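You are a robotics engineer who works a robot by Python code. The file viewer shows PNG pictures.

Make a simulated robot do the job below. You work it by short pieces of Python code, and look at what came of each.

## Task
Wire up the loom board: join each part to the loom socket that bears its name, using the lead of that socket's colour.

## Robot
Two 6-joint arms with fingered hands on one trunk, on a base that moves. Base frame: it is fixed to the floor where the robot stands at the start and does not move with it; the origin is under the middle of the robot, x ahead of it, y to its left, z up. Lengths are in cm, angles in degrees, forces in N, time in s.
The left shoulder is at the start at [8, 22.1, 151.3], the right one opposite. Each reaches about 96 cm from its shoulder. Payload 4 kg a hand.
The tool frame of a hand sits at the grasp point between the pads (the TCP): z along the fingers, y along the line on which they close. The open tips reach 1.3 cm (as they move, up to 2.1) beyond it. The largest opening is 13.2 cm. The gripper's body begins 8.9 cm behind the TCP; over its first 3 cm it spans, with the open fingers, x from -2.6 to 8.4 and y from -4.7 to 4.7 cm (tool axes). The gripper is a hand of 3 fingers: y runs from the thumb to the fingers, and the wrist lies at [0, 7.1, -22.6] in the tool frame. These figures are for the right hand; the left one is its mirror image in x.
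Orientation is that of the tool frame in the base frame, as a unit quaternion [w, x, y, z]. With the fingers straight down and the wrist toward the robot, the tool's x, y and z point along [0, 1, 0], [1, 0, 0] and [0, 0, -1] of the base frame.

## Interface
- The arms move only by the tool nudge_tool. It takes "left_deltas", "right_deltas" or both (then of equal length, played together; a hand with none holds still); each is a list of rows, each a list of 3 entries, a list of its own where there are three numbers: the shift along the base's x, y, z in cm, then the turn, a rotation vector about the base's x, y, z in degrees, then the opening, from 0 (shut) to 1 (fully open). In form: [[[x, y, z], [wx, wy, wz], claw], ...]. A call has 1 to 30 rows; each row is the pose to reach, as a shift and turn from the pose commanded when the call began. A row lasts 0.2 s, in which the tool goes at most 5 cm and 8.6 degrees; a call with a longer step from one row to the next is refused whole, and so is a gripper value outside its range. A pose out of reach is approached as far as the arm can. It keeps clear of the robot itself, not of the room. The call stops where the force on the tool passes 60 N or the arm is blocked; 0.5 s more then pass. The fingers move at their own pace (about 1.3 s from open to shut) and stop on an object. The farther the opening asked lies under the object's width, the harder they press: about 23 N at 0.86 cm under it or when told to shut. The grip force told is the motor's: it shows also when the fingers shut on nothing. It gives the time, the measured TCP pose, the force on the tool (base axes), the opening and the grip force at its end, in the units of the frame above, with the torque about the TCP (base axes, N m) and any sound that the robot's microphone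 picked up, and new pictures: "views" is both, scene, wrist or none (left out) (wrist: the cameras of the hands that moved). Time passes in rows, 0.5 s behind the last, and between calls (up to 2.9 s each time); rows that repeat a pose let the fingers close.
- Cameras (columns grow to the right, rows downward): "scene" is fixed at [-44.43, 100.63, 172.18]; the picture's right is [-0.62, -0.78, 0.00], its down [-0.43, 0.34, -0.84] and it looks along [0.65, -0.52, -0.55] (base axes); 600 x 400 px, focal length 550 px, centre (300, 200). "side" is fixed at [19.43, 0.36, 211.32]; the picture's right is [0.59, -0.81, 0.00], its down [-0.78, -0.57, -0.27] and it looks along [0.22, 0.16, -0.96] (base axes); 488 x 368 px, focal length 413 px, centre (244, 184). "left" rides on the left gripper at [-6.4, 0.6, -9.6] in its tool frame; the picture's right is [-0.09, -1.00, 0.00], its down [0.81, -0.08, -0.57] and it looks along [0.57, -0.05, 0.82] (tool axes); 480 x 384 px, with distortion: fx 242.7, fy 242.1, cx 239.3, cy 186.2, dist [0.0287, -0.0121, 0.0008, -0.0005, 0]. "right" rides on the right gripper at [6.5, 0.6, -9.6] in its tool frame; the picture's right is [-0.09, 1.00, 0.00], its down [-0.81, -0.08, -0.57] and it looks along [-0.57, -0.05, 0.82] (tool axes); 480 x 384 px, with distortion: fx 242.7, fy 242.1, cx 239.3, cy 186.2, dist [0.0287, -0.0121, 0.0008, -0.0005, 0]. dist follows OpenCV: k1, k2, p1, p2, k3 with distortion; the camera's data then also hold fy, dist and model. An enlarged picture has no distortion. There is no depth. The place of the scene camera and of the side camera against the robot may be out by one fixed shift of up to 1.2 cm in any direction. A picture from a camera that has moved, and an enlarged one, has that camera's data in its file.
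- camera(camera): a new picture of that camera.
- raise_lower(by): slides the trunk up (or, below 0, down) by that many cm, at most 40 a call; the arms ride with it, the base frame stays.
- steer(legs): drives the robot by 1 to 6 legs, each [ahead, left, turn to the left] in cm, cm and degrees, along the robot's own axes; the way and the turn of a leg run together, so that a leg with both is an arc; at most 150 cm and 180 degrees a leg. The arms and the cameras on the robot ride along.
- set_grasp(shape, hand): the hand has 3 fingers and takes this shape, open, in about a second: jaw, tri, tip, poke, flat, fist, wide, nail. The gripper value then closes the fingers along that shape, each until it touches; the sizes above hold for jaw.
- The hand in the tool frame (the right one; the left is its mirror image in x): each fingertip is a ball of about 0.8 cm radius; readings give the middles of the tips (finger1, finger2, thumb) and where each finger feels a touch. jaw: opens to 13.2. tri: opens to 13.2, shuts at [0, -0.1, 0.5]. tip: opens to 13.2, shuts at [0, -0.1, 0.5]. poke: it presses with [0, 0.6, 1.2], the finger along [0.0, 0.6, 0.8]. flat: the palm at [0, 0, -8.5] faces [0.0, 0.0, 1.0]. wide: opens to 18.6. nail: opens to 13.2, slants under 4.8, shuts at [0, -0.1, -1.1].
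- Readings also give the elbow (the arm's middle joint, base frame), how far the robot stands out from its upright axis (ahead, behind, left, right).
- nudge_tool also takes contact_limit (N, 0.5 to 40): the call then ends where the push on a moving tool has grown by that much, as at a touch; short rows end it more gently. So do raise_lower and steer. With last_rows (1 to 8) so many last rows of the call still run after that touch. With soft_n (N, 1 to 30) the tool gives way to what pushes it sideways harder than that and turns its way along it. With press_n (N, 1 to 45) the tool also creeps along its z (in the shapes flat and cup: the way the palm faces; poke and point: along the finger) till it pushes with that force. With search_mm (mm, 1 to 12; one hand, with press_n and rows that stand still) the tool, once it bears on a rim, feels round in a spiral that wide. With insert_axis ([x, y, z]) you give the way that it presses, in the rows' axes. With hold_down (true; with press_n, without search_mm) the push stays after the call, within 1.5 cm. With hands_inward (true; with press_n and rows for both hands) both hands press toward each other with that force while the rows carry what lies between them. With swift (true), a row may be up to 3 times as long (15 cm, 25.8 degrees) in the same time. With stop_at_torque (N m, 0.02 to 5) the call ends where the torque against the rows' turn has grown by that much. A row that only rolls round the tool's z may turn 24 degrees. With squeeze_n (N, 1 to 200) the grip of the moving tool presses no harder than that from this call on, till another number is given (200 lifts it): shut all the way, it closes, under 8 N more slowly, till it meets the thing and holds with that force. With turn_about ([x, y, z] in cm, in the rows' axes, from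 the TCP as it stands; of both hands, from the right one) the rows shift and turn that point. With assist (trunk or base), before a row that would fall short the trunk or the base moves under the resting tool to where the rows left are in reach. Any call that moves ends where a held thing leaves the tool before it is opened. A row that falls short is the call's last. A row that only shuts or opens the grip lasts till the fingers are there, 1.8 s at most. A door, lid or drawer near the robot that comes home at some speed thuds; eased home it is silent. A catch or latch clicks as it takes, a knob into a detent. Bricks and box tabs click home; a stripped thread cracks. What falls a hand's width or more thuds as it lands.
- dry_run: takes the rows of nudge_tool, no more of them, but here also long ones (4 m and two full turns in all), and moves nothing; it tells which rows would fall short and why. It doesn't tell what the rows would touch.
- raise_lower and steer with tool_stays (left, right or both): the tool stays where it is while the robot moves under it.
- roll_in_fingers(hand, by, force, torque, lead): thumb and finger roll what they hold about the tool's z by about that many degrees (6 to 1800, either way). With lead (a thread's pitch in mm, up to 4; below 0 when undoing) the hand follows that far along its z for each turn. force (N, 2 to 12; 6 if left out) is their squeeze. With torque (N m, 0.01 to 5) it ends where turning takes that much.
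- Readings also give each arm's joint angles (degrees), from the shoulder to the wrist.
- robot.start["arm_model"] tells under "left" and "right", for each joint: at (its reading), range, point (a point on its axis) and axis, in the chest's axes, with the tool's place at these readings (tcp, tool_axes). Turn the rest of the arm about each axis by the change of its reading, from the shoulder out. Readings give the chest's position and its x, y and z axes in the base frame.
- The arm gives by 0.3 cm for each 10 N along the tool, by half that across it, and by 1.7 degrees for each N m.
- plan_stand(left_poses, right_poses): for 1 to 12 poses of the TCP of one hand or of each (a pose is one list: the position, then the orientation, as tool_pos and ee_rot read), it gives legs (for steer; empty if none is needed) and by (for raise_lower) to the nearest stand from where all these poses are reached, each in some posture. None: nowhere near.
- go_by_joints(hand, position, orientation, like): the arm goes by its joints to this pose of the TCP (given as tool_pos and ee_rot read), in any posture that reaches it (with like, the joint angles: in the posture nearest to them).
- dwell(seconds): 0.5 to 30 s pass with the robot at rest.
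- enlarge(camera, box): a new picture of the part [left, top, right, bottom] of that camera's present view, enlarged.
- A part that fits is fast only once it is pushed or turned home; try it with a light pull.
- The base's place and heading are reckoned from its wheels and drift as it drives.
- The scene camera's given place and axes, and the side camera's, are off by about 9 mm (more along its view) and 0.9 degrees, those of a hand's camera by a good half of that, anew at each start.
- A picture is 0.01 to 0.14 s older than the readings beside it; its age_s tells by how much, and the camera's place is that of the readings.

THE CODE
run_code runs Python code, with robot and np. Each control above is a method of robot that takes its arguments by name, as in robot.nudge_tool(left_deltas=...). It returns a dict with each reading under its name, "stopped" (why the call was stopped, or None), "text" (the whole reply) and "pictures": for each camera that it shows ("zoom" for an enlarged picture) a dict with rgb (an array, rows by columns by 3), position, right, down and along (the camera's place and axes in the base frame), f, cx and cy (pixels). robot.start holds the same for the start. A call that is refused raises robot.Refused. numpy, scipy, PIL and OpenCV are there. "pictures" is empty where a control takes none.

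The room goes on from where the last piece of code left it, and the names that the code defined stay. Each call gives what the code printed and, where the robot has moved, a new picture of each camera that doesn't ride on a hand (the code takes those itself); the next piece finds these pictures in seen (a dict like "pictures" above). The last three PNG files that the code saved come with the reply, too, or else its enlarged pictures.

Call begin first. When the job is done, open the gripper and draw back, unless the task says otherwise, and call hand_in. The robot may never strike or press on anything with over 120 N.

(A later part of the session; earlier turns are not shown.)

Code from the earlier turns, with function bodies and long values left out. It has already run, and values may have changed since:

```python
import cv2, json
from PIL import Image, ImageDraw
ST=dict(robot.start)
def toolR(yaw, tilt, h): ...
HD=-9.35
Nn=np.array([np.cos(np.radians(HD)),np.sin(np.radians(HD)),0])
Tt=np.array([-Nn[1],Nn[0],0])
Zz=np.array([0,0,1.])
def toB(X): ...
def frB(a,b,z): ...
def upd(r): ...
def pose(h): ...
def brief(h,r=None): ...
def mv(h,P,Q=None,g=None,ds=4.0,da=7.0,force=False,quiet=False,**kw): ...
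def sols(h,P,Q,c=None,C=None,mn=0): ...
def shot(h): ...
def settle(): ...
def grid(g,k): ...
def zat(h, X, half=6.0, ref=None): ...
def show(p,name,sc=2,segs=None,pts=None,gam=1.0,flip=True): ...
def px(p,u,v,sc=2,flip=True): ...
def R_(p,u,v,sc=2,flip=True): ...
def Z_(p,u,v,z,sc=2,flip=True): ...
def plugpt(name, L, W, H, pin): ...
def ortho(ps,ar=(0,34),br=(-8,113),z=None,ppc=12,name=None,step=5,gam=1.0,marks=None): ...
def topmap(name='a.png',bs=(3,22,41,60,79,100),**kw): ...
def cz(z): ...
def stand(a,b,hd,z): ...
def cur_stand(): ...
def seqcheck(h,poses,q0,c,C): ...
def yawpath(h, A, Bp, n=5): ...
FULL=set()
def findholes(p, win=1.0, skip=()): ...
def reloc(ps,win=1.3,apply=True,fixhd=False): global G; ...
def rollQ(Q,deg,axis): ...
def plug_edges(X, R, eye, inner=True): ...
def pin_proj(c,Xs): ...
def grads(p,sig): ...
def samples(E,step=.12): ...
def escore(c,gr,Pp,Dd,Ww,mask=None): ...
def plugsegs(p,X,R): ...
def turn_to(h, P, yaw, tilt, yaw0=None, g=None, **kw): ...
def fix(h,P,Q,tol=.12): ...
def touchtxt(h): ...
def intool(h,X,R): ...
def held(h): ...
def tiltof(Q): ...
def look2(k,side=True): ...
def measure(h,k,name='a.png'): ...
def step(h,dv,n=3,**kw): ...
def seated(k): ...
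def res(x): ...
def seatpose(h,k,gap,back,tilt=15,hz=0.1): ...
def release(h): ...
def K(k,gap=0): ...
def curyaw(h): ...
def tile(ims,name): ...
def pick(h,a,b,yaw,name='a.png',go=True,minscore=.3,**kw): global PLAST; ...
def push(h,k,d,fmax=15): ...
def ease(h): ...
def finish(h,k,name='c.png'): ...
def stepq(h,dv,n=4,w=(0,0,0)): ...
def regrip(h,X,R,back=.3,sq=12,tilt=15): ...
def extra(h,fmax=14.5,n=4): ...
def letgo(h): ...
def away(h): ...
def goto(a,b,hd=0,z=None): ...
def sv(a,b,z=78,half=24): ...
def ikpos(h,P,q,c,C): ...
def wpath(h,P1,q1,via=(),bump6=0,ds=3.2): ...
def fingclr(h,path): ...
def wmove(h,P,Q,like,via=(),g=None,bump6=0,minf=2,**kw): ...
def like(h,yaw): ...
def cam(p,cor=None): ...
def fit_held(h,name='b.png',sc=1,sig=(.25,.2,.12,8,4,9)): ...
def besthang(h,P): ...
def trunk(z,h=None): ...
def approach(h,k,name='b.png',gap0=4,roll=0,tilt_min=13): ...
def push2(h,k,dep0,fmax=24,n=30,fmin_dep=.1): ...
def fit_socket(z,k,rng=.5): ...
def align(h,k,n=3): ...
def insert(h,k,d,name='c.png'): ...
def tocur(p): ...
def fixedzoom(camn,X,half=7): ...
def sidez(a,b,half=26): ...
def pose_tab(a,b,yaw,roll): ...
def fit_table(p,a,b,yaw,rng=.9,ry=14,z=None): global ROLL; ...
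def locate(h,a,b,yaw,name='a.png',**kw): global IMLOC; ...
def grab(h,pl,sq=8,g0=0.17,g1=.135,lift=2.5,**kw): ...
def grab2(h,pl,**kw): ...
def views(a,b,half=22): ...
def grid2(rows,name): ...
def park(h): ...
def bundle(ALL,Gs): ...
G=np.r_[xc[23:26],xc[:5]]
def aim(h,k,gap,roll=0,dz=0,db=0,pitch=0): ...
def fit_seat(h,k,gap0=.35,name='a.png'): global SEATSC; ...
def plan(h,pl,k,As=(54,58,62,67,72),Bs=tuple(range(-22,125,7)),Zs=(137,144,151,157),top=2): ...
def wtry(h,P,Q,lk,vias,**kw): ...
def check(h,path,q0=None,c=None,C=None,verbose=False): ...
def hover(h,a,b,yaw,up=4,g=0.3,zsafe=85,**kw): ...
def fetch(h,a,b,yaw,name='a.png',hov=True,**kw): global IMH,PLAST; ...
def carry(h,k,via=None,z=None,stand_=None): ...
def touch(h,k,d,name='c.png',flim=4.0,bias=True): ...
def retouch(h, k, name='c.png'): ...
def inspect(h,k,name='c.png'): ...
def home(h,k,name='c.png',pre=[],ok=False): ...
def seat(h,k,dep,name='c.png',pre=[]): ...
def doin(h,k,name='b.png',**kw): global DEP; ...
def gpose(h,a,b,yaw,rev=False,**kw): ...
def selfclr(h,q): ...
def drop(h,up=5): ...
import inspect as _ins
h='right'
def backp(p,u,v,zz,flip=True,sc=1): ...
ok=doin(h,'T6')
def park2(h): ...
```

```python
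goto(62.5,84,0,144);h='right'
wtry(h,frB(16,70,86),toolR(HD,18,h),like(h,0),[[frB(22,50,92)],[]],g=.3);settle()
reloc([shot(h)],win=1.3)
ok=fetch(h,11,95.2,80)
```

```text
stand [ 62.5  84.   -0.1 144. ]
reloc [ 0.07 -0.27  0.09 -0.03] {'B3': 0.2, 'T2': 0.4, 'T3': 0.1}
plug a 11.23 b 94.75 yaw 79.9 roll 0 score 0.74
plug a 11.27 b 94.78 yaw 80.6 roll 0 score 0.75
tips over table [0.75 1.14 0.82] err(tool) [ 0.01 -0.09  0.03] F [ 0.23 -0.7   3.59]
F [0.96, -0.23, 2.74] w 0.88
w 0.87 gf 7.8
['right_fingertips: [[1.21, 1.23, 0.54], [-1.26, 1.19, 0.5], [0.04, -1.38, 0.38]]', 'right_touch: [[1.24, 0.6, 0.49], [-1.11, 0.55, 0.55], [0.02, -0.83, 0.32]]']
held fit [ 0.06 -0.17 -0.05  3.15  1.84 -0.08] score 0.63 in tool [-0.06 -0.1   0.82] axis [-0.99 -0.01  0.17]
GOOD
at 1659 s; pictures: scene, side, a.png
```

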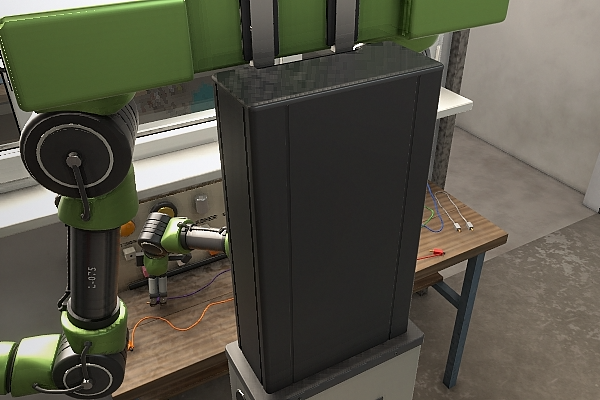

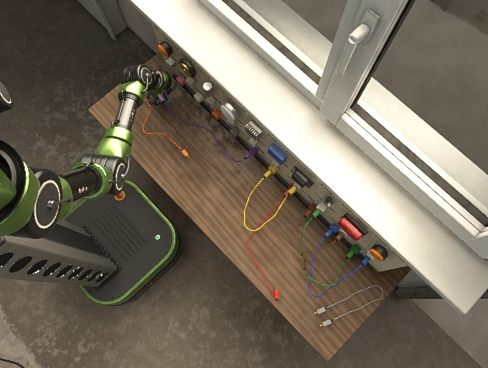

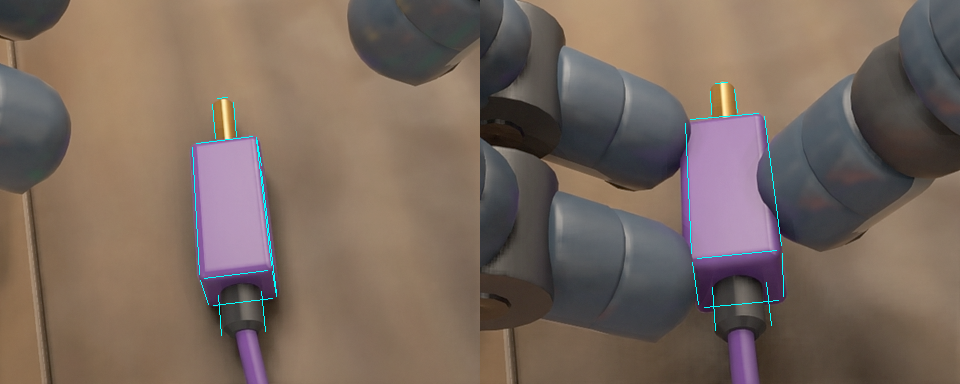

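```python
P,Q=pose(h);mv(h,P+[0,0,3]-Nn*1.5,Q,force=True,quiet=True)
Bk=K('T5');P=frB(13,Bk[1],87.2);Q=toolR(HD,18,h)
wtry(h,P,Q,like(h,0),[[frB(14,80,87),frB(16,60,90),frB(24,42,91)],[frB(14,80,86),frB(16,60,88),frB(20,44,88)],[frB(15,70,86)]],ds=2);settle();brief(h)
reloc([shot(h)],win=1.0,fixhd=True)
show(shot(h),'a.png',1,gam=.8)
ok=doin(h,'T5');print(ok,FULL)
```

```text
right P [47.69 20.71 87.15] B [12.96 47.3  87.15] F [0.4, 0.5, -0.2] w 0.85 gf 8.1 stop None
reloc [-0.    0.08 -0.17 -0.05] {'B3': 0.7, 'T5': 0.5}
held fit [-0.05 -0.01  0.03  2.53 -2.2   0.98] score 0.60 in tool [-0.02 -0.11  0.78] axis [-0.99  0.01  0.13]
meas: gap 1.49 db 0.01 dz 0.12 yaw 0.3 pitch 0.5 | plug 0.50 ring 0.99 shift 0.20 0.05
meas: gap 0.44 db 0.05 dz -0.01 yaw -0.6 pitch 4.2 | plug 0.58 ring 0.99 shift 0.03 0.05
tilt 12.7 q [9.5, 9.1, 0.0, 89.4, -38.0, -81.2, -94.1]
touch -0.21:0.1 -0.12:-0.1 -0.04:0.1 -0.05:0.8 0.03:1.7 0.17:1.9 0.21:4.2 []
T5 0.38:5 0.42:7 0.53:10 0.66:11 0.70:12 0.71:15 Flat 0.8 1.9 T [-0.03  0.08  0.01] NO SNAP
held fit [-0.12  0.01  0.11  1.29  1.91  1.85] score 0.44 in tool [ 0.1  -0.08  0.65] axis [-0.98  0.04  0.18]
seat T5: gap 0.54 roll -7 pitch 1.7 yaw -0.4 shift 0.07 0.12 scores [0.68 0.28]
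regrip err [-0.13 -0.13 -0.21] F [-0.05, 0.78, -0.08] w 1.11
['right_fingertips: [[1.19, 1.28, 0.51], [-1.16, 1.3, 0.5], [-0.02, -1.19, 0.35]]', 'right_touch: [[0.85, 0.8, 0.68], [-1.14, 0.81, 0.59], [0.01, -0.48, 0.28]]']
T5 0.73:2 0.76:5 0.73:8 0.98:10 1.03:11 1.17:10['heard: snap'] Flat -0.4 0.3 T [-0.02  0.07  0.02] SNAP
extra 0.01:12 0.02:16
seat T5: gap 0.02 roll -7 pitch -1.8 yaw 0.9 shift 0.04 0.13 scores [0.69 0.33]
True {'B5', 'T8', 'T6', 'B7', 'B4', 'B8', 'T9', 'B6', 'B9', 'T7', 'T5'}
at 1714 s; pictures: scene, side, a.png, b.png
```

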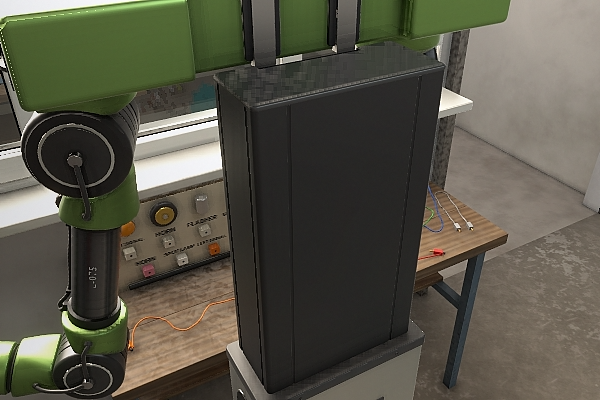

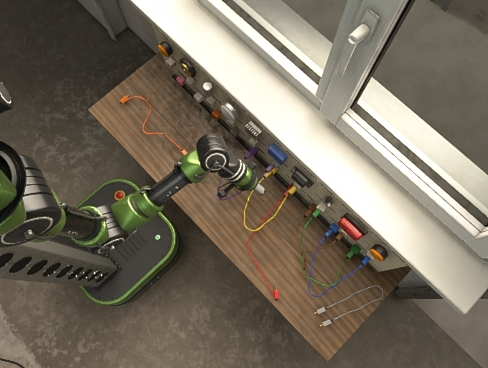

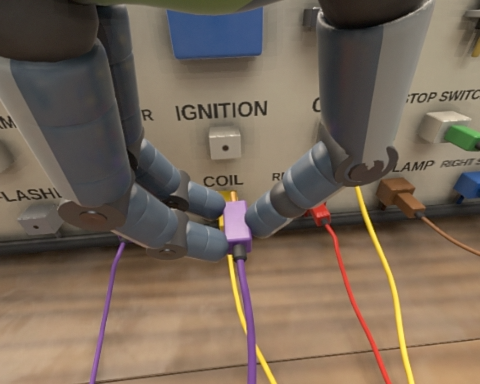

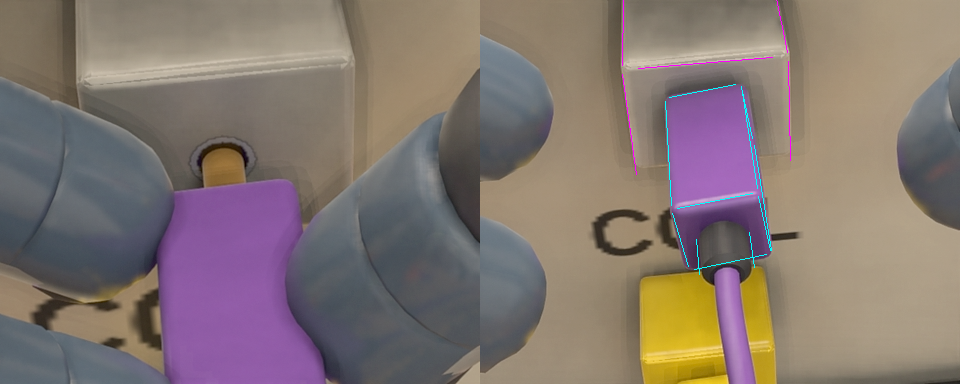

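```python
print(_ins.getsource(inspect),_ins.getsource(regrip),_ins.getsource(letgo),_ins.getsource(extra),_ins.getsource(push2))
ims=[]
for k in('B4','B5','B6','T5','T6'):
    z=fixedzoom('side',grid(G,k)-Nn*.5,4) if False else None
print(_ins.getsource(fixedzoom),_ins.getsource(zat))
```

```text
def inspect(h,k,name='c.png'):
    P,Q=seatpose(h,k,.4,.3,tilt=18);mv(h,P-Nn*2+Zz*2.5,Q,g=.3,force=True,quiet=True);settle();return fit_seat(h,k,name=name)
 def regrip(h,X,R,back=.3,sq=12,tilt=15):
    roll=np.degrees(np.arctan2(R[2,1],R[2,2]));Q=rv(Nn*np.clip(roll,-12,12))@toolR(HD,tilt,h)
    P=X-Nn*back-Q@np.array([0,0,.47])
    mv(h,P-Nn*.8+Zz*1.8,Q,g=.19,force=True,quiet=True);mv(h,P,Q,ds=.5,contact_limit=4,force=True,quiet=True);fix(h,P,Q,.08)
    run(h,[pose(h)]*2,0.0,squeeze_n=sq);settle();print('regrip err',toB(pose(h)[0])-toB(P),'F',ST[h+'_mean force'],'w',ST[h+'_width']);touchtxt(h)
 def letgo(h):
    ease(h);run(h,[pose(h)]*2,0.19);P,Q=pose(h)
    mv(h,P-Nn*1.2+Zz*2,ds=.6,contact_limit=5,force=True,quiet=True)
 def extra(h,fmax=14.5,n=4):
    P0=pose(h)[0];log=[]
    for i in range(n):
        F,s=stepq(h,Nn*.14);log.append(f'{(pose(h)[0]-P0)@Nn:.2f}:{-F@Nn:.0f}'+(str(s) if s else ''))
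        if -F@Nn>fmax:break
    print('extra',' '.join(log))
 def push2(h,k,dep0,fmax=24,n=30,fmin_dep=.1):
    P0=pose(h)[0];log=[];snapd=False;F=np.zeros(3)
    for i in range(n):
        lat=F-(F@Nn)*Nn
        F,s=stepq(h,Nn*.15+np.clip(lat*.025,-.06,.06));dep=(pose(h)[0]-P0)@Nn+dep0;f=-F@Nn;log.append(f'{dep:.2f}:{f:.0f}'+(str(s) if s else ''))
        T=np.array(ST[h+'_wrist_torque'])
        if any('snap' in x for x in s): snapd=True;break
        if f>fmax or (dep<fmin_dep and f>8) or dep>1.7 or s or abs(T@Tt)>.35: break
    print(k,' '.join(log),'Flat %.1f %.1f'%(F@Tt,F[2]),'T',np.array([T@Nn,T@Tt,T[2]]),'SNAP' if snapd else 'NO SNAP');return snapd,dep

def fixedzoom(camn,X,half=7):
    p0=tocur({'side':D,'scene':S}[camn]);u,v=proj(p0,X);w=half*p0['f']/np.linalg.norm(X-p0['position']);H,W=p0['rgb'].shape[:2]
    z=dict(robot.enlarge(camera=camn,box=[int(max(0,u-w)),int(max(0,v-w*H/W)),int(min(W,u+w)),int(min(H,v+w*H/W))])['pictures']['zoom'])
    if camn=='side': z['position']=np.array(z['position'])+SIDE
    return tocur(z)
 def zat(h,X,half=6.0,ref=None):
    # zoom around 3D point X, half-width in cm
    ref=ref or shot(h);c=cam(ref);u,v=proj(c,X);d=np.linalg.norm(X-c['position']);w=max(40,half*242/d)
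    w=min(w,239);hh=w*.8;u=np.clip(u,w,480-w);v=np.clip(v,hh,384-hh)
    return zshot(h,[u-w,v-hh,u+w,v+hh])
at 1714 s; pictures: none, as the robot has not moved
```

```python
wtry(h,frB(17,74,88),toolR(HD,18,h),like(h,0),[[frB(17,55,92)],[]],g=.3);settle()
def seatview(ks,name='a.png'):
    ims=[]
    for k in ks:
        X=grid(G,k);z=fixedzoom('side',X-Nn*1.5,5.0);c=z
        s=60;aa,bb=np.meshgrid(np.arange(1.5,7.5,1/s),np.arange(2,-2,-1/s),indexing='ij');Bk=K(k)
        W=frB(0,0,0)[None,None]-aa[...,None]*Nn+(bb[...,None]+Bk[1])*Tt+(Bk[2]+.61)*Zz
        d=W-np.array(c['position']);dz=d@np.array(c['along']);u=c['cx']+c['f']*(d@np.array(c['right']))/dz;v=c['cy']+c['f']*(d@np.array(c['down']))/dz
        im=Image.fromarray(cv2.remap(z['rgb'],u.astype('f4'),v.astype('f4'),cv2.INTER_CUBIC));dr=ImageDraw.Draw(im)
        for a in(3,5.53): dr.line([0,(a-1.5)*s,30,(a-1.5)*s],fill=(0,255,255));dr.line([210,(a-1.5)*s,240,(a-1.5)*s],fill=(0,255,255))
        dr.text((4,4),k,fill=(255,255,0));ims.append(im)
    o=Image.new('RGB',(240*min(len(ims),6),360*((len(ims)+5)//6)))
    for i,im in enumerate(ims):o.paste(im,(240*(i%6),360*(i//6)))
    o.save(name)
seatview(['B4','B5','B6','B7','B8','B9','T5','T6','T7','T8','T9'])
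```

```text
at 1717 s; pictures: scene, side, a.png
```

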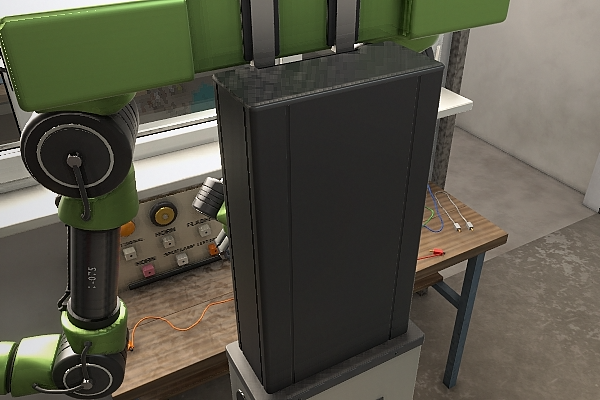

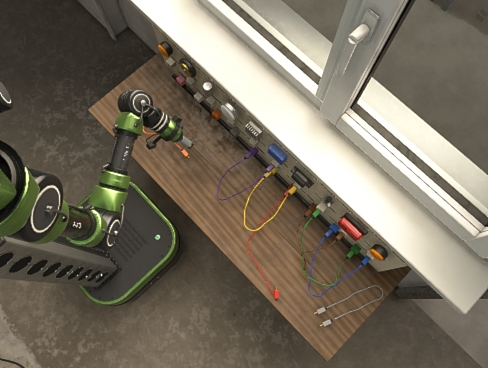

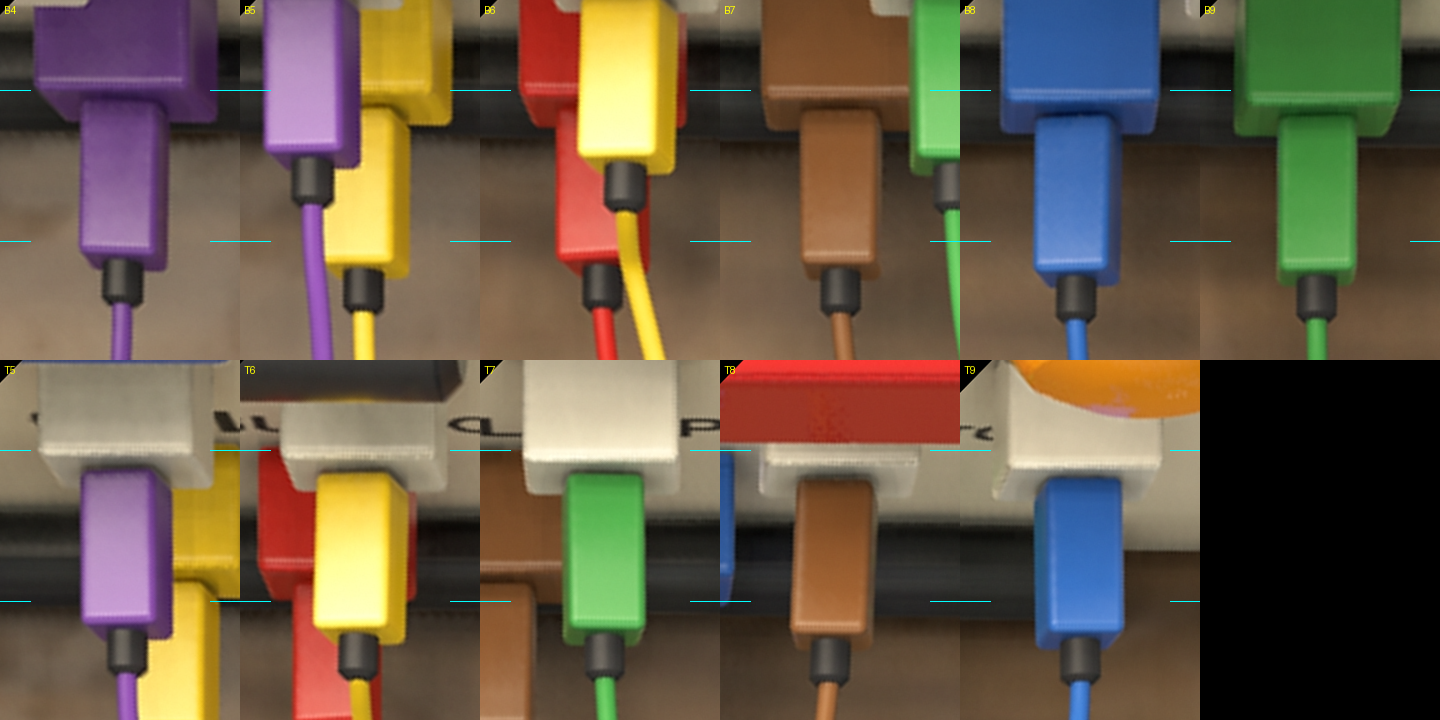

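```python
o=plan('right',(18.6,74.2,-93),'B2',top=4)
print(cur_stand())
```

```text
right B2 (15, (62, 97, 0, 157), [-3.0, 22.0, 0.0, 27.0, -3.0, -85.0, 10.0], [-10.0, 25.0, 0.0, 31.0, -49.0, -62.0, -49.0])
right B2 (13, (62, 104, 0, 157), [7.0, 23.0, 0.0, 25.0, -8.0, -83.0, 3.0], [-1.0, 22.0, 0.0, 35.0, -50.0, -57.0, -56.0])
right B2 (15, (67, 118, 0, 151), [22.0, 30.0, 0.0, 27.0, -17.0, -89.0, -11.0], [15.0, 31.0, 0.0, 33.0, -48.0, -51.0, -73.0])
right B2 (11, (54, 69, 0, 151), [-43.0, 19.0, 0.0, 46.0, 20.0, -95.0, 45.0], [-44.0, 30.0, 0.0, 35.0, -35.0, -88.0, -32.0])
(np.float64(62.12675078460756), np.float64(84.42974684649933), np.float64(-0.15970338415213625), np.float64(143.97))
at 1717 s; pictures: none, as the robot has not moved
```

```python
goto(62.5,97,0,154.5)
wtry(h,frB(16,76,86),toolR(HD,18,h),like(h,0),[[]],g=.3);settle()
reloc([shot(h)],win=1.3)
ok=fetch(h,18.6,74.0,-93);print(ST[h+'_joint angles'])
```

```text
stand [ 62.4  97.   -0.1 154.6]
reloc [ 0.06 -0.09  0.15 -0.01] {'B2': 0.2, 'T2': 0.1, 'T3': 0.2}
plug a 18.48 b 74.01 yaw -93.2 roll 0 score 0.73
plug a 18.60 b 73.98 yaw -92.5 roll 0 score 0.75
tips over table [1.08 1.38 1.11] err(tool) [-0.01  0.17 -0.14] F [-0.42  0.44  2.89]
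F [-0.08, -0.21, 0.6] w 1.02
w 1.02 gf 7.9
['right_fingertips: [[1.2, 1.16, 0.52], [-1.15, 1.2, 0.56], [-0.04, -1.29, 0.4]]', 'right_touch: [[1.18, 0.63, 0.53], [-1.12, 0.61, 0.55], [0.03, -0.77, 0.51]]']
held fit [-0.05  0.18  0.09  0.82  2.94 -0.39] score 0.71 in tool [ 0.05 -0.05  0.71] axis [-0.98 -0.02  0.19]
GOOD
[-3.4, 13.4, 0.0, 49.9, -3.1, -99.0, 9.2]
at 1740 s; pictures: scene, side, a.png
```

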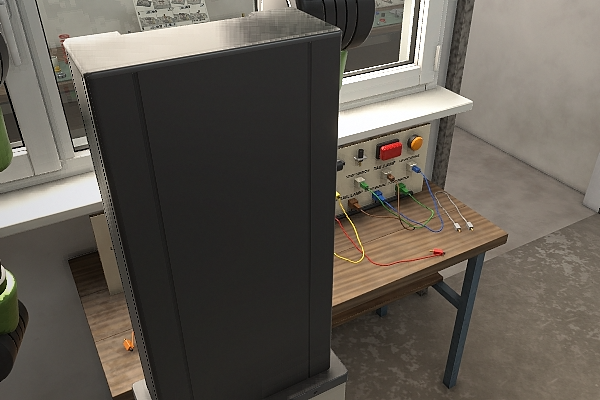

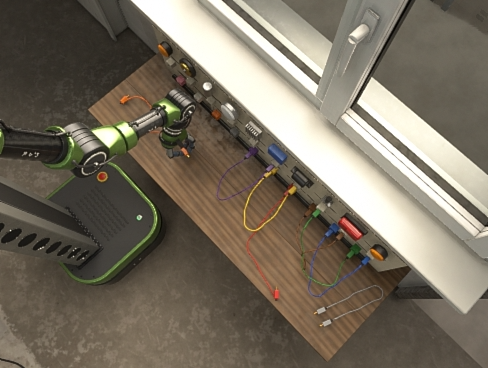

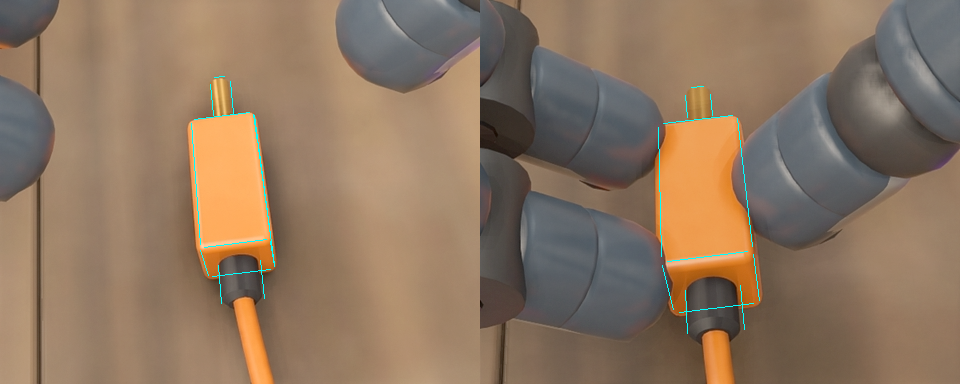

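```python
P,Q=pose(h);mv(h,P+[0,0,3],Q,force=True,quiet=True)
Pg=frB(15,72,122);m,yw,tl,q=besthang(h,Pg)
wtry(h,Pg,toolR(HD+yw,tl,h),q,[[frB(16,77,95)],[frB(13,77,100)],[]],ds=1.6);upd(robot.dwell(seconds=3));brief(h)
Pg=frB(21,50,123);m,yw,tl,q=besthang(h,Pg)
wtry(h,Pg,toolR(HD+yw,tl,h),q,[[]],ds=.8);upd(robot.dwell(seconds=8));brief(h)
topmap(bs=(41,60,79,100))
```

```text
[(16, 60, 65, [36.0, -9.0, 0.0, 131.0, 53.0, -71.0, -153.0]), (11, 60, 50, [29.0, -5.0, 0.0, 136.0, 36.0, -80.0, -149.0]), (8, 60, 35, [21.0, 0.0, 0.0, 139.0, 19.0, -91.0, -149.0])]
right P [ 49.12  45.4  122.1 ] B [ 14.95  71.99 122.1 ] F [-0.1, 0.1, 0.5] w 0.87 gf 8.2 stop None
[(19, 30, 65, [66.0, -5.0, 0.0, 128.0, 53.0, -73.0, -152.0]), (14, 30, 50, [60.0, -0.0, 0.0, 133.0, 37.0, -82.0, -149.0]), (12, 30, 20, [43.0, 9.0, 0.0, 135.0, 4.0, -101.0, -154.0])]
right P [ 40.06  24.6  122.68] B [ 21.07  50.14 122.68] F [-0.2, -0.6, -1.2] w 0.91 gf 7.4 stop None
at 1768 s; pictures: scene, side, a.png
```

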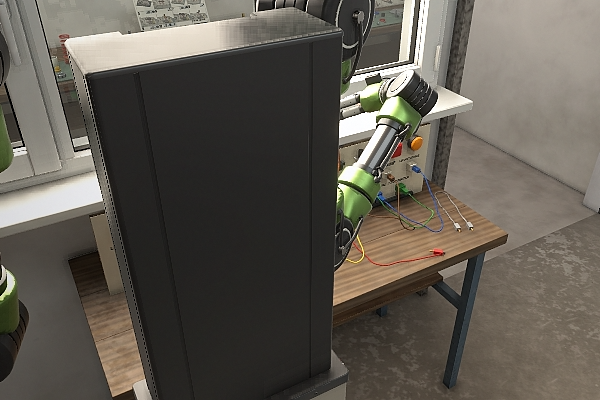

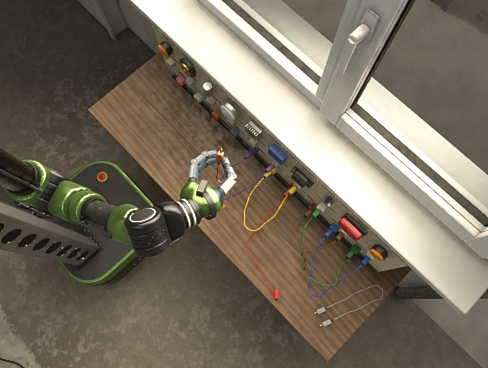

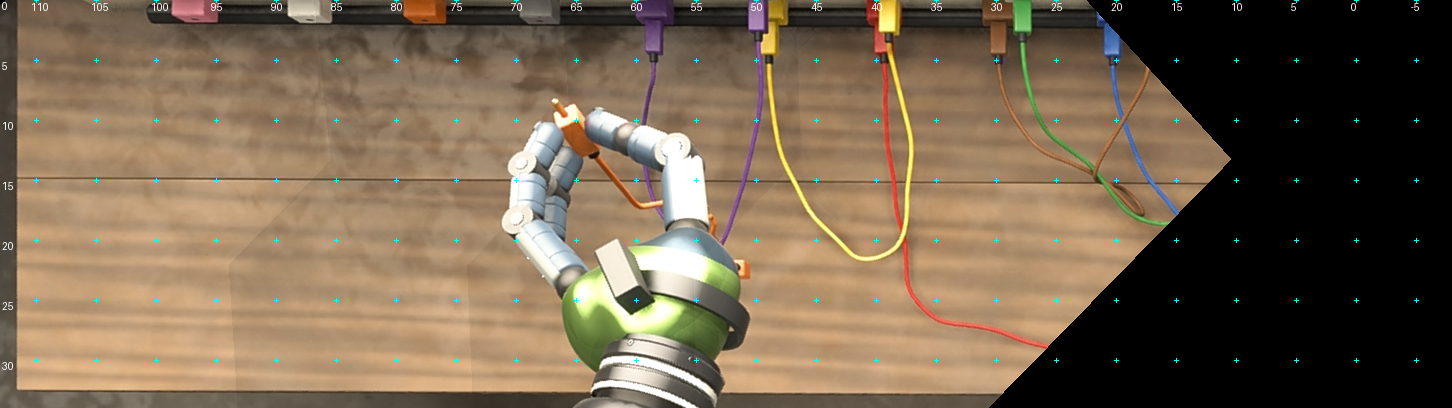

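```python
P,Q=pose(h);wtry(h,frB(24,50,122.5),Q,ST[h+'_joint angles'],[[]],ds=.4);upd(robot.dwell(seconds=4))
Bk=K('B2');P=frB(13,Bk[1],84);Q=toolR(HD,18,h)
wtry(h,P,Q,like(h,0),[[frB(24,53,115),frB(21,68,97)],[frB(22,53,114),frB(18,68,97)],[]],ds=1.5);settle();brief(h)
reloc([shot(h)],win=1.0,fixhd=True)
show(shot(h),'c.png',1,gam=.8)
topmap(bs=(41,60,79,100))
```

```text
right P [51.63 48.72 83.97] B [12.92 75.62 83.97] F [0.1, 0.2, 0.1] w 0.9 gf 7.9 stop None
reloc [ 0.01 -0.01  0.03  0.06] {'B0': 0.8, 'B2': 0.3, 'T2': 0.2, 'T4': 1.2}
at 1783 s; pictures: scene, side, c.png, a.png
```

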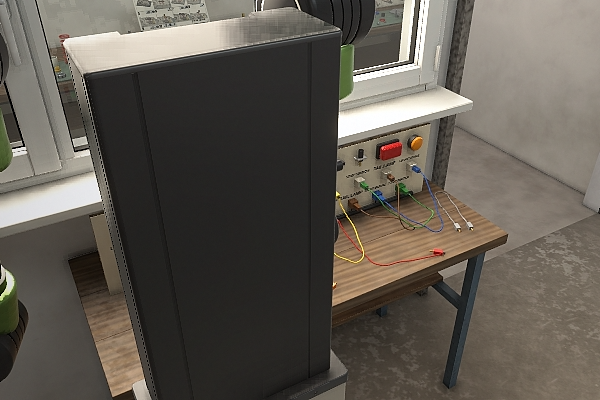

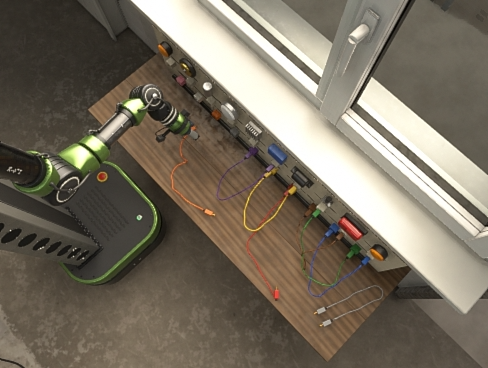

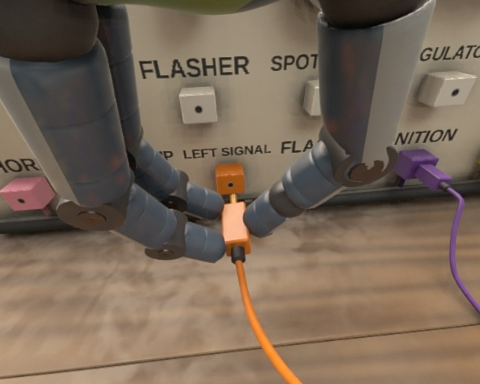

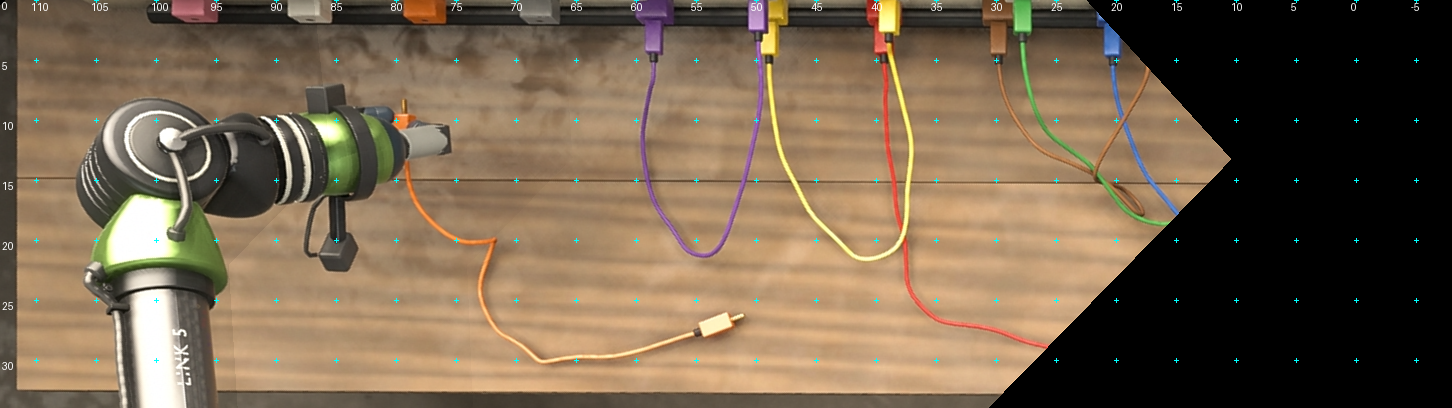

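```python
ok=doin(h,'B2');print(ok,FULL)
```

```text
held fit [-0.04 -0.01 -0.01  1.69  1.07  0.6 ] score 0.73 in tool [ 0.08 -0.07  0.71] axis [-0.98 -0.01  0.21]
meas: gap 1.33 db 0.08 dz 0.03 yaw 0.1 pitch 1.5 | plug 0.69 ring 0.98 shift -0.06 0.02
meas: gap 0.51 db 0.01 dz 0.03 yaw 0.3 pitch 4.8 | plug 0.68 ring 0.98 shift -0.08 0.01
tilt 13.9 q [-10.6, 16.4, 0.0, 48.5, -46.0, -67.7, -55.5]
touch -0.04:-0.0 -0.03:0.1 0.08:1.7 0.07:5.0 []
meas: gap -0.45 db 0.37 dz -0.15 yaw 0.5 pitch 6.1 | plug 0.69 ring 0.83 shift 0.48 -0.08
offset on the face db 0.37 dz -0.49
meas: gap 0.19 db -0.02 dz 0.17 yaw 0.7 pitch 1.8 | plug 0.68 ring 0.99 shift 0.08 0.02
meas: gap 0.22 db -0.01 dz 0.23 yaw 0.7 pitch 2.1 | plug 0.67 ring 0.99 shift 0.08 0.01
touch -0.45:5.6 []
early contact
False {'B5', 'T8', 'T6', 'B7', 'B4', 'B8', 'T9', 'B6', 'B9', 'T7', 'T5'}
at 1797 s; pictures: scene, side, b.png
```

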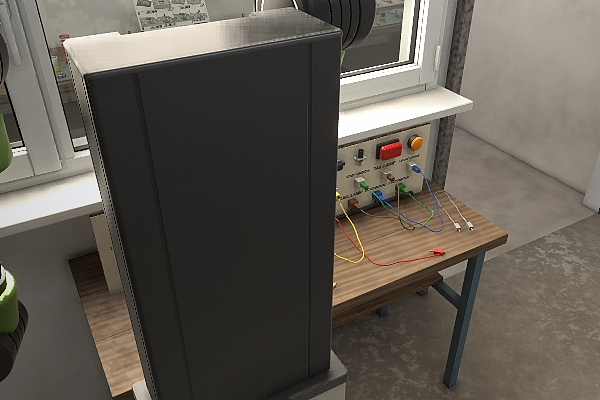

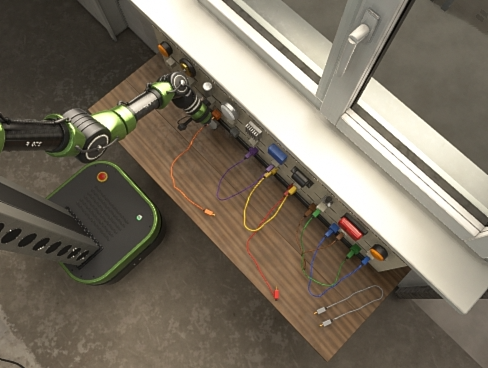

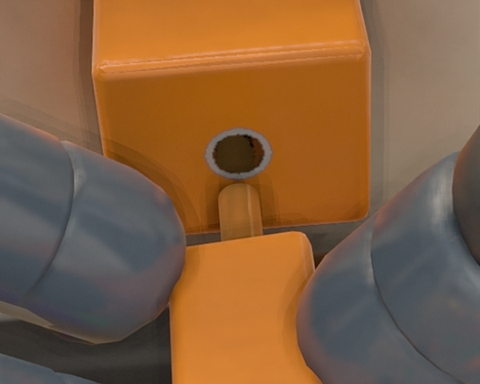

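```python
stepq(h,-Nn*1.0);settle();fit_held(h,None)
d=approach(h,'B2',name='a.png',gap0=2.2,tilt_min=14);DEP,im=touch(h,'B2',d,name='b.png');print(DEP)
```

```text
held fit [-0.    0.01 -0.01  1.32  0.58  0.34] score 0.69 in tool [ 0.09 -0.04  0.72] axis [-0.98  0.01  0.22]
held fit [-0.01 -0.01  0.02 -1.36 -0.08 -0.21] score 0.73 in tool [ 0.09 -0.04  0.69] axis [-0.98  0.01  0.21]
meas: gap 1.40 db -0.00 dz 0.17 yaw -0.3 pitch 1.5 | plug 0.63 ring 0.98 shift -0.07 0.01
meas: gap 0.57 db -0.07 dz -0.11 yaw 0.2 pitch 2.3 | plug 0.69 ring 0.98 shift -0.10 0.05
meas: gap 0.54 db 0.02 dz 0.04 yaw 0.3 pitch 1.6 | plug 0.68 ring 0.98 shift -0.04 0.03
tilt 14.1 q [-10.9, 16.4, 0.0, 48.7, -46.4, -68.4, -55.0]
touch -0.23:-0.0 0.01:0.1 0.18:1.9 0.18:2.0 0.08:3.0 0.35:4.3 []
0.3471627621156349
at 1811 s; pictures: scene, side, a.png, b.png
```

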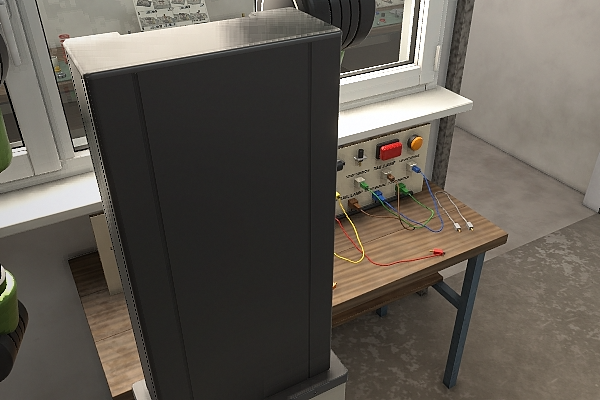

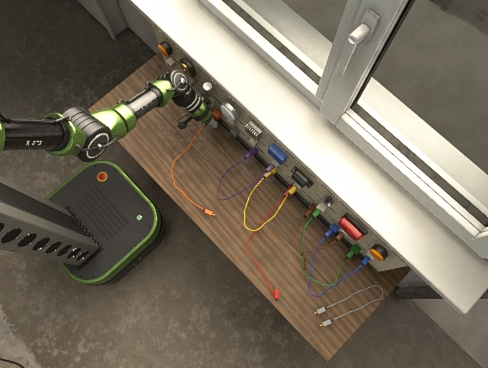

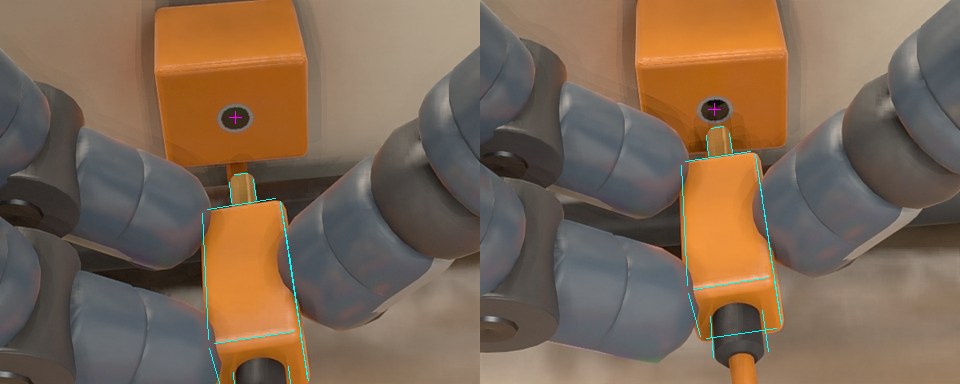

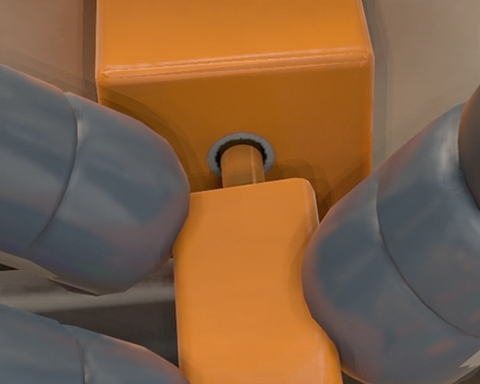

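```python
ok=seat(h,'B2',DEP,name='b.png',pre=[im]);print(ok,FULL)
```

```text
B2 0.37:5 0.59:5 0.50:7 0.56:8 0.66:10 0.66:10 0.68:14 Flat 1.2 1.3 T [0.01 0.08 0.09] NO SNAP
held fit [-0.11  0.05 -0.03 -1.24  5.99  1.67] score 0.63 in tool [0.18 0.   0.78] axis [-0.95  0.02  0.32]
seat B2: gap 0.55 roll -13 pitch -1.9 yaw -0.4 shift 0.08 -0.06 scores [0.75 0.78]
regrip err [-0.04  0.01 -0.09] F [-0.34, -0.2, -0.01] w 1.04
['right_fingertips: [[1.15, 1.11, 0.48], [-1.25, 1.12, 0.48], [-0.01, -1.41, 0.34]]', 'right_touch: [[0.81, 0.57, 0.61], [-1.12, 0.48, 0.47], [0.01, -0.84, 0.26]]']
B2 0.71:2 0.74:4 0.76:6 0.74:9 0.88:10 0.92:11 1.20:9['heard: snap'] Flat 0.5 0.3 T [0.03 0.03 0.09] SNAP
extra 0.02:10 -0.00:12
seat B2: gap 0.09 roll -14 pitch -2.5 yaw -1.0 shift 0.02 0.06 scores [0.76 0.75]
True {'B5', 'T8', 'T6', 'B7', 'B2', 'B4', 'B8', 'T9', 'B6', 'B9', 'T7', 'T5'}
at 1845 s; pictures: scene, side, b.png
```

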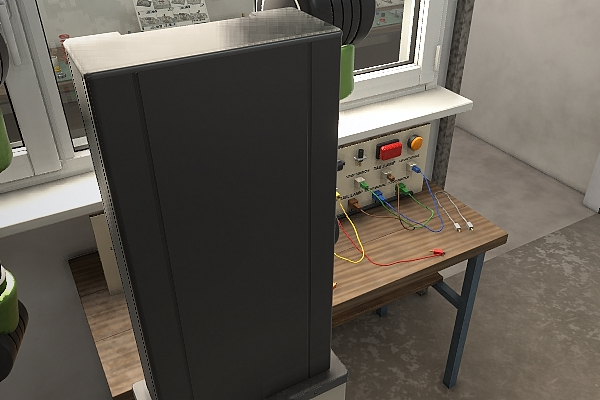

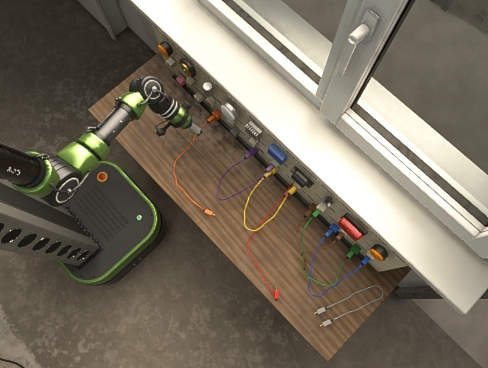

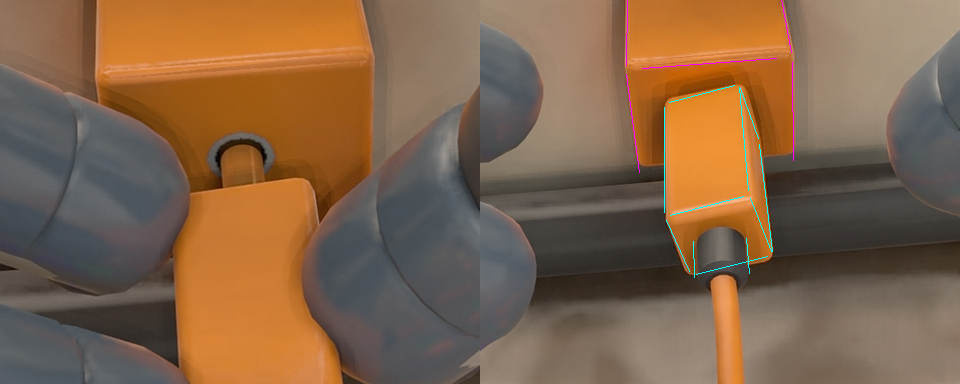

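```python
park2(h)
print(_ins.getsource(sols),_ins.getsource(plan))
for hh in('right','left'):
  for pl in[(23,5.4,165),(24.4,1.6,165)]:
    print(hh,pl);o=plan(hh,pl,'B8')
```

```text
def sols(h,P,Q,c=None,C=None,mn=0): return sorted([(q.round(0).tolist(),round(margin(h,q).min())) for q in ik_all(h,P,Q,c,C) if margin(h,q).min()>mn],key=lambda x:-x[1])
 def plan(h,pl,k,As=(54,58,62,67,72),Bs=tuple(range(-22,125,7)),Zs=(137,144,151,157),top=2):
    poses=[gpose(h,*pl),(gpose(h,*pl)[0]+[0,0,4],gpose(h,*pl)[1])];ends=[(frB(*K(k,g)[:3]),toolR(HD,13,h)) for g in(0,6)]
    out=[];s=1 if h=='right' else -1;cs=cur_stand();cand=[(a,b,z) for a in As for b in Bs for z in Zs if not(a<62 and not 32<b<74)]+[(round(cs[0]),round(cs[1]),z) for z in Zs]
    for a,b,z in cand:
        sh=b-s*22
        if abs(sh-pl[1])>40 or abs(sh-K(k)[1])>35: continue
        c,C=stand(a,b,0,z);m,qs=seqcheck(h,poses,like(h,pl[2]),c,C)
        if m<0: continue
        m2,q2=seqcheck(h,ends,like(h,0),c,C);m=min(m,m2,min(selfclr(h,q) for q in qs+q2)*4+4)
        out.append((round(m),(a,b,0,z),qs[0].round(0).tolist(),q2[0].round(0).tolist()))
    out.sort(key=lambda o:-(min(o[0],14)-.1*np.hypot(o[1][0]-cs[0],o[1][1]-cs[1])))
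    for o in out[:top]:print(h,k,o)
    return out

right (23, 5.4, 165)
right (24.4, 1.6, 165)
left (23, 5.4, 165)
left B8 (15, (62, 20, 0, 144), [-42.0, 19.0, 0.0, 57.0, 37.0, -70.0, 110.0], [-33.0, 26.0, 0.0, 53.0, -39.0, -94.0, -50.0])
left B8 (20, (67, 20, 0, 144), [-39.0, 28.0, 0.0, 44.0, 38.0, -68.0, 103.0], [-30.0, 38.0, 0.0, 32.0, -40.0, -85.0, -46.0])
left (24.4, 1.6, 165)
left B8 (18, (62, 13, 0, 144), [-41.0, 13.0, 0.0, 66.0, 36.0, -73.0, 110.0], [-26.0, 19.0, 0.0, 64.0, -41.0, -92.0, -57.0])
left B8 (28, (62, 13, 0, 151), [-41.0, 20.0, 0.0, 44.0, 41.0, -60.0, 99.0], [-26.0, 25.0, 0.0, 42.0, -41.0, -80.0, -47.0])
at 1852 s; pictures: scene, side
```

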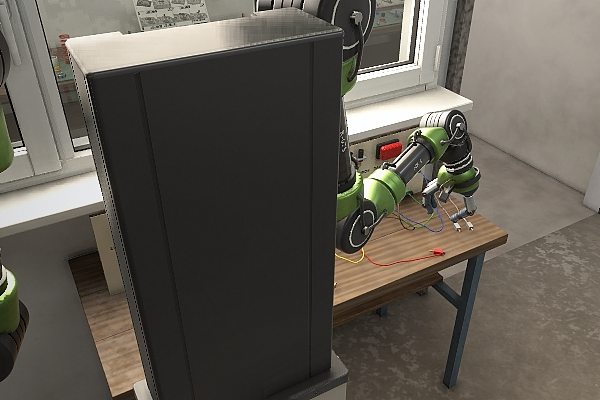

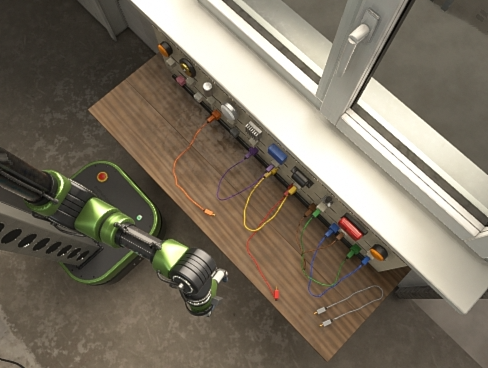

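```python
o=plan('right',(24.4,1.6,-195),'B8',top=5)
for hh in('left','right'):
    P,Q=pose(hh);print(hh,toB(P))
```

```text
right B8 (15, (58, 55, 0, 151), [53.0, 22.0, 0.0, 40.0, 23.0, -90.0, 50.0], [8.0, 8.0, 0.0, 68.0, -43.0, -64.0, -77.0])
right B8 (17, (62, 48, 0, 151), [43.0, 16.0, 0.0, 49.0, 27.0, -90.0, 59.0], [-2.0, 14.0, 0.0, 59.0, -44.0, -69.0, -68.0])
right B8 (14, (58, 48, 0, 151), [47.0, 11.0, 0.0, 57.0, 25.0, -94.0, 57.0], [-2.0, 7.0, 0.0, 68.0, -43.0, -71.0, -70.0])
right B8 (16, (58, 48, 0, 157), [47.0, 22.0, 0.0, 28.0, 26.0, -77.0, 49.0], [-2.0, 13.0, 0.0, 50.0, -48.0, -61.0, -60.0])
right B8 (22, (67, 48, 0, 151), [39.0, 26.0, 0.0, 34.0, 29.0, -83.0, 59.0], [-2.0, 25.0, 0.0, 42.0, -46.0, -65.0, -64.0])
left [ 39.81 161.74  99.55]
right [40.73 31.02 99.63]
at 1852 s; pictures: none, as the robot has not moved
```

```python
goto(62.5,48,0,151);h='right'
hover(h,24.4,1.6,-195);print(ST[h+'_joint angles'])
pl=locate(h,24.4,1.4,-195,rng=1.2,ry=18);print(pl)
show(shot(h),'b.png',1);
```

```text
stand [ 61.9  48.7   0.2 151. ]
[44.7, 12.1, 0.0, 63.0, 26.7, -98.8, 61.9]
plug a 23.96 b 1.70 yaw -200.9 roll 0 score 0.57
(np.float64(23.96125837774201), np.float64(1.7043553451057174), np.float64(-200.8743470287882))
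at 1866 s; pictures: scene, side, a.png, b.png
```

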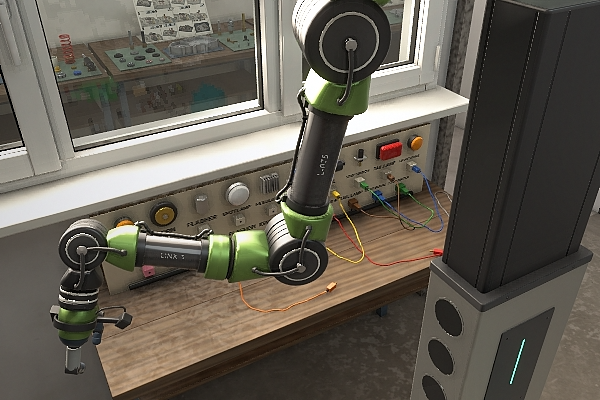

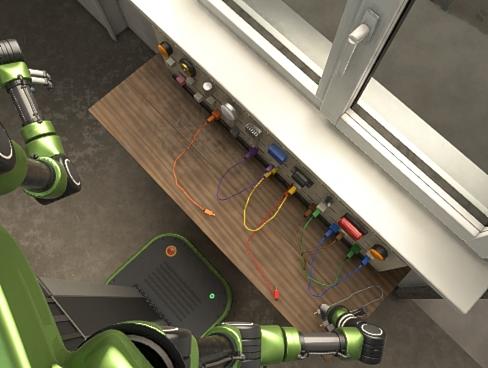

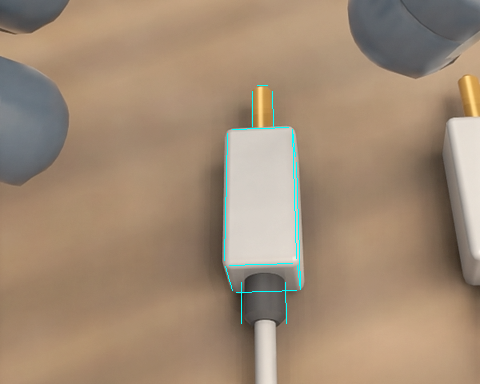

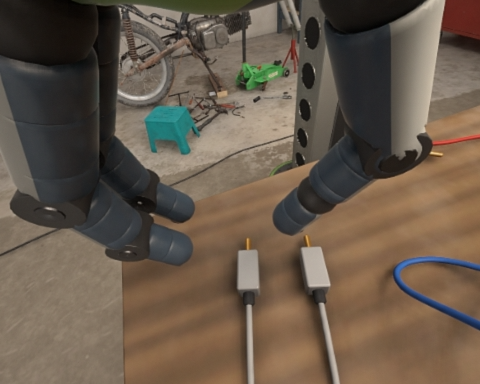

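```python
ok=fetch(h,*pl,hov=False,back=.12)
```

```text
plug a 23.96 b 1.71 yaw -200.8 roll 0 score 0.57
plug a 24.02 b 1.66 yaw -200.4 roll 0 score 0.60
tips over table [0.84 1.08 0.76] err(tool) [-0.05 -0.05  0.1 ] F [0.31 0.56 4.38]
F [0.38, 0.23, 1.85] w 1.18
w 1.12 gf 7.9
['right_fingertips: [[1.24, 1.18, 0.5], [-1.27, 1.21, 0.44], [0.03, -1.41, 0.3]]', 'right_touch: [[1.1, 0.63, 0.42], [-1.08, 0.63, 0.53], [-0.03, -0.69, 0.49]]']
held fit [-0.   -0.21  0.03  1.06  1.77 -0.94] score 0.45 in tool [-0.11 -0.09  0.71] axis [-0.99 -0.02  0.17]
GOOD
at 1876 s; pictures: scene, side, a.png
```

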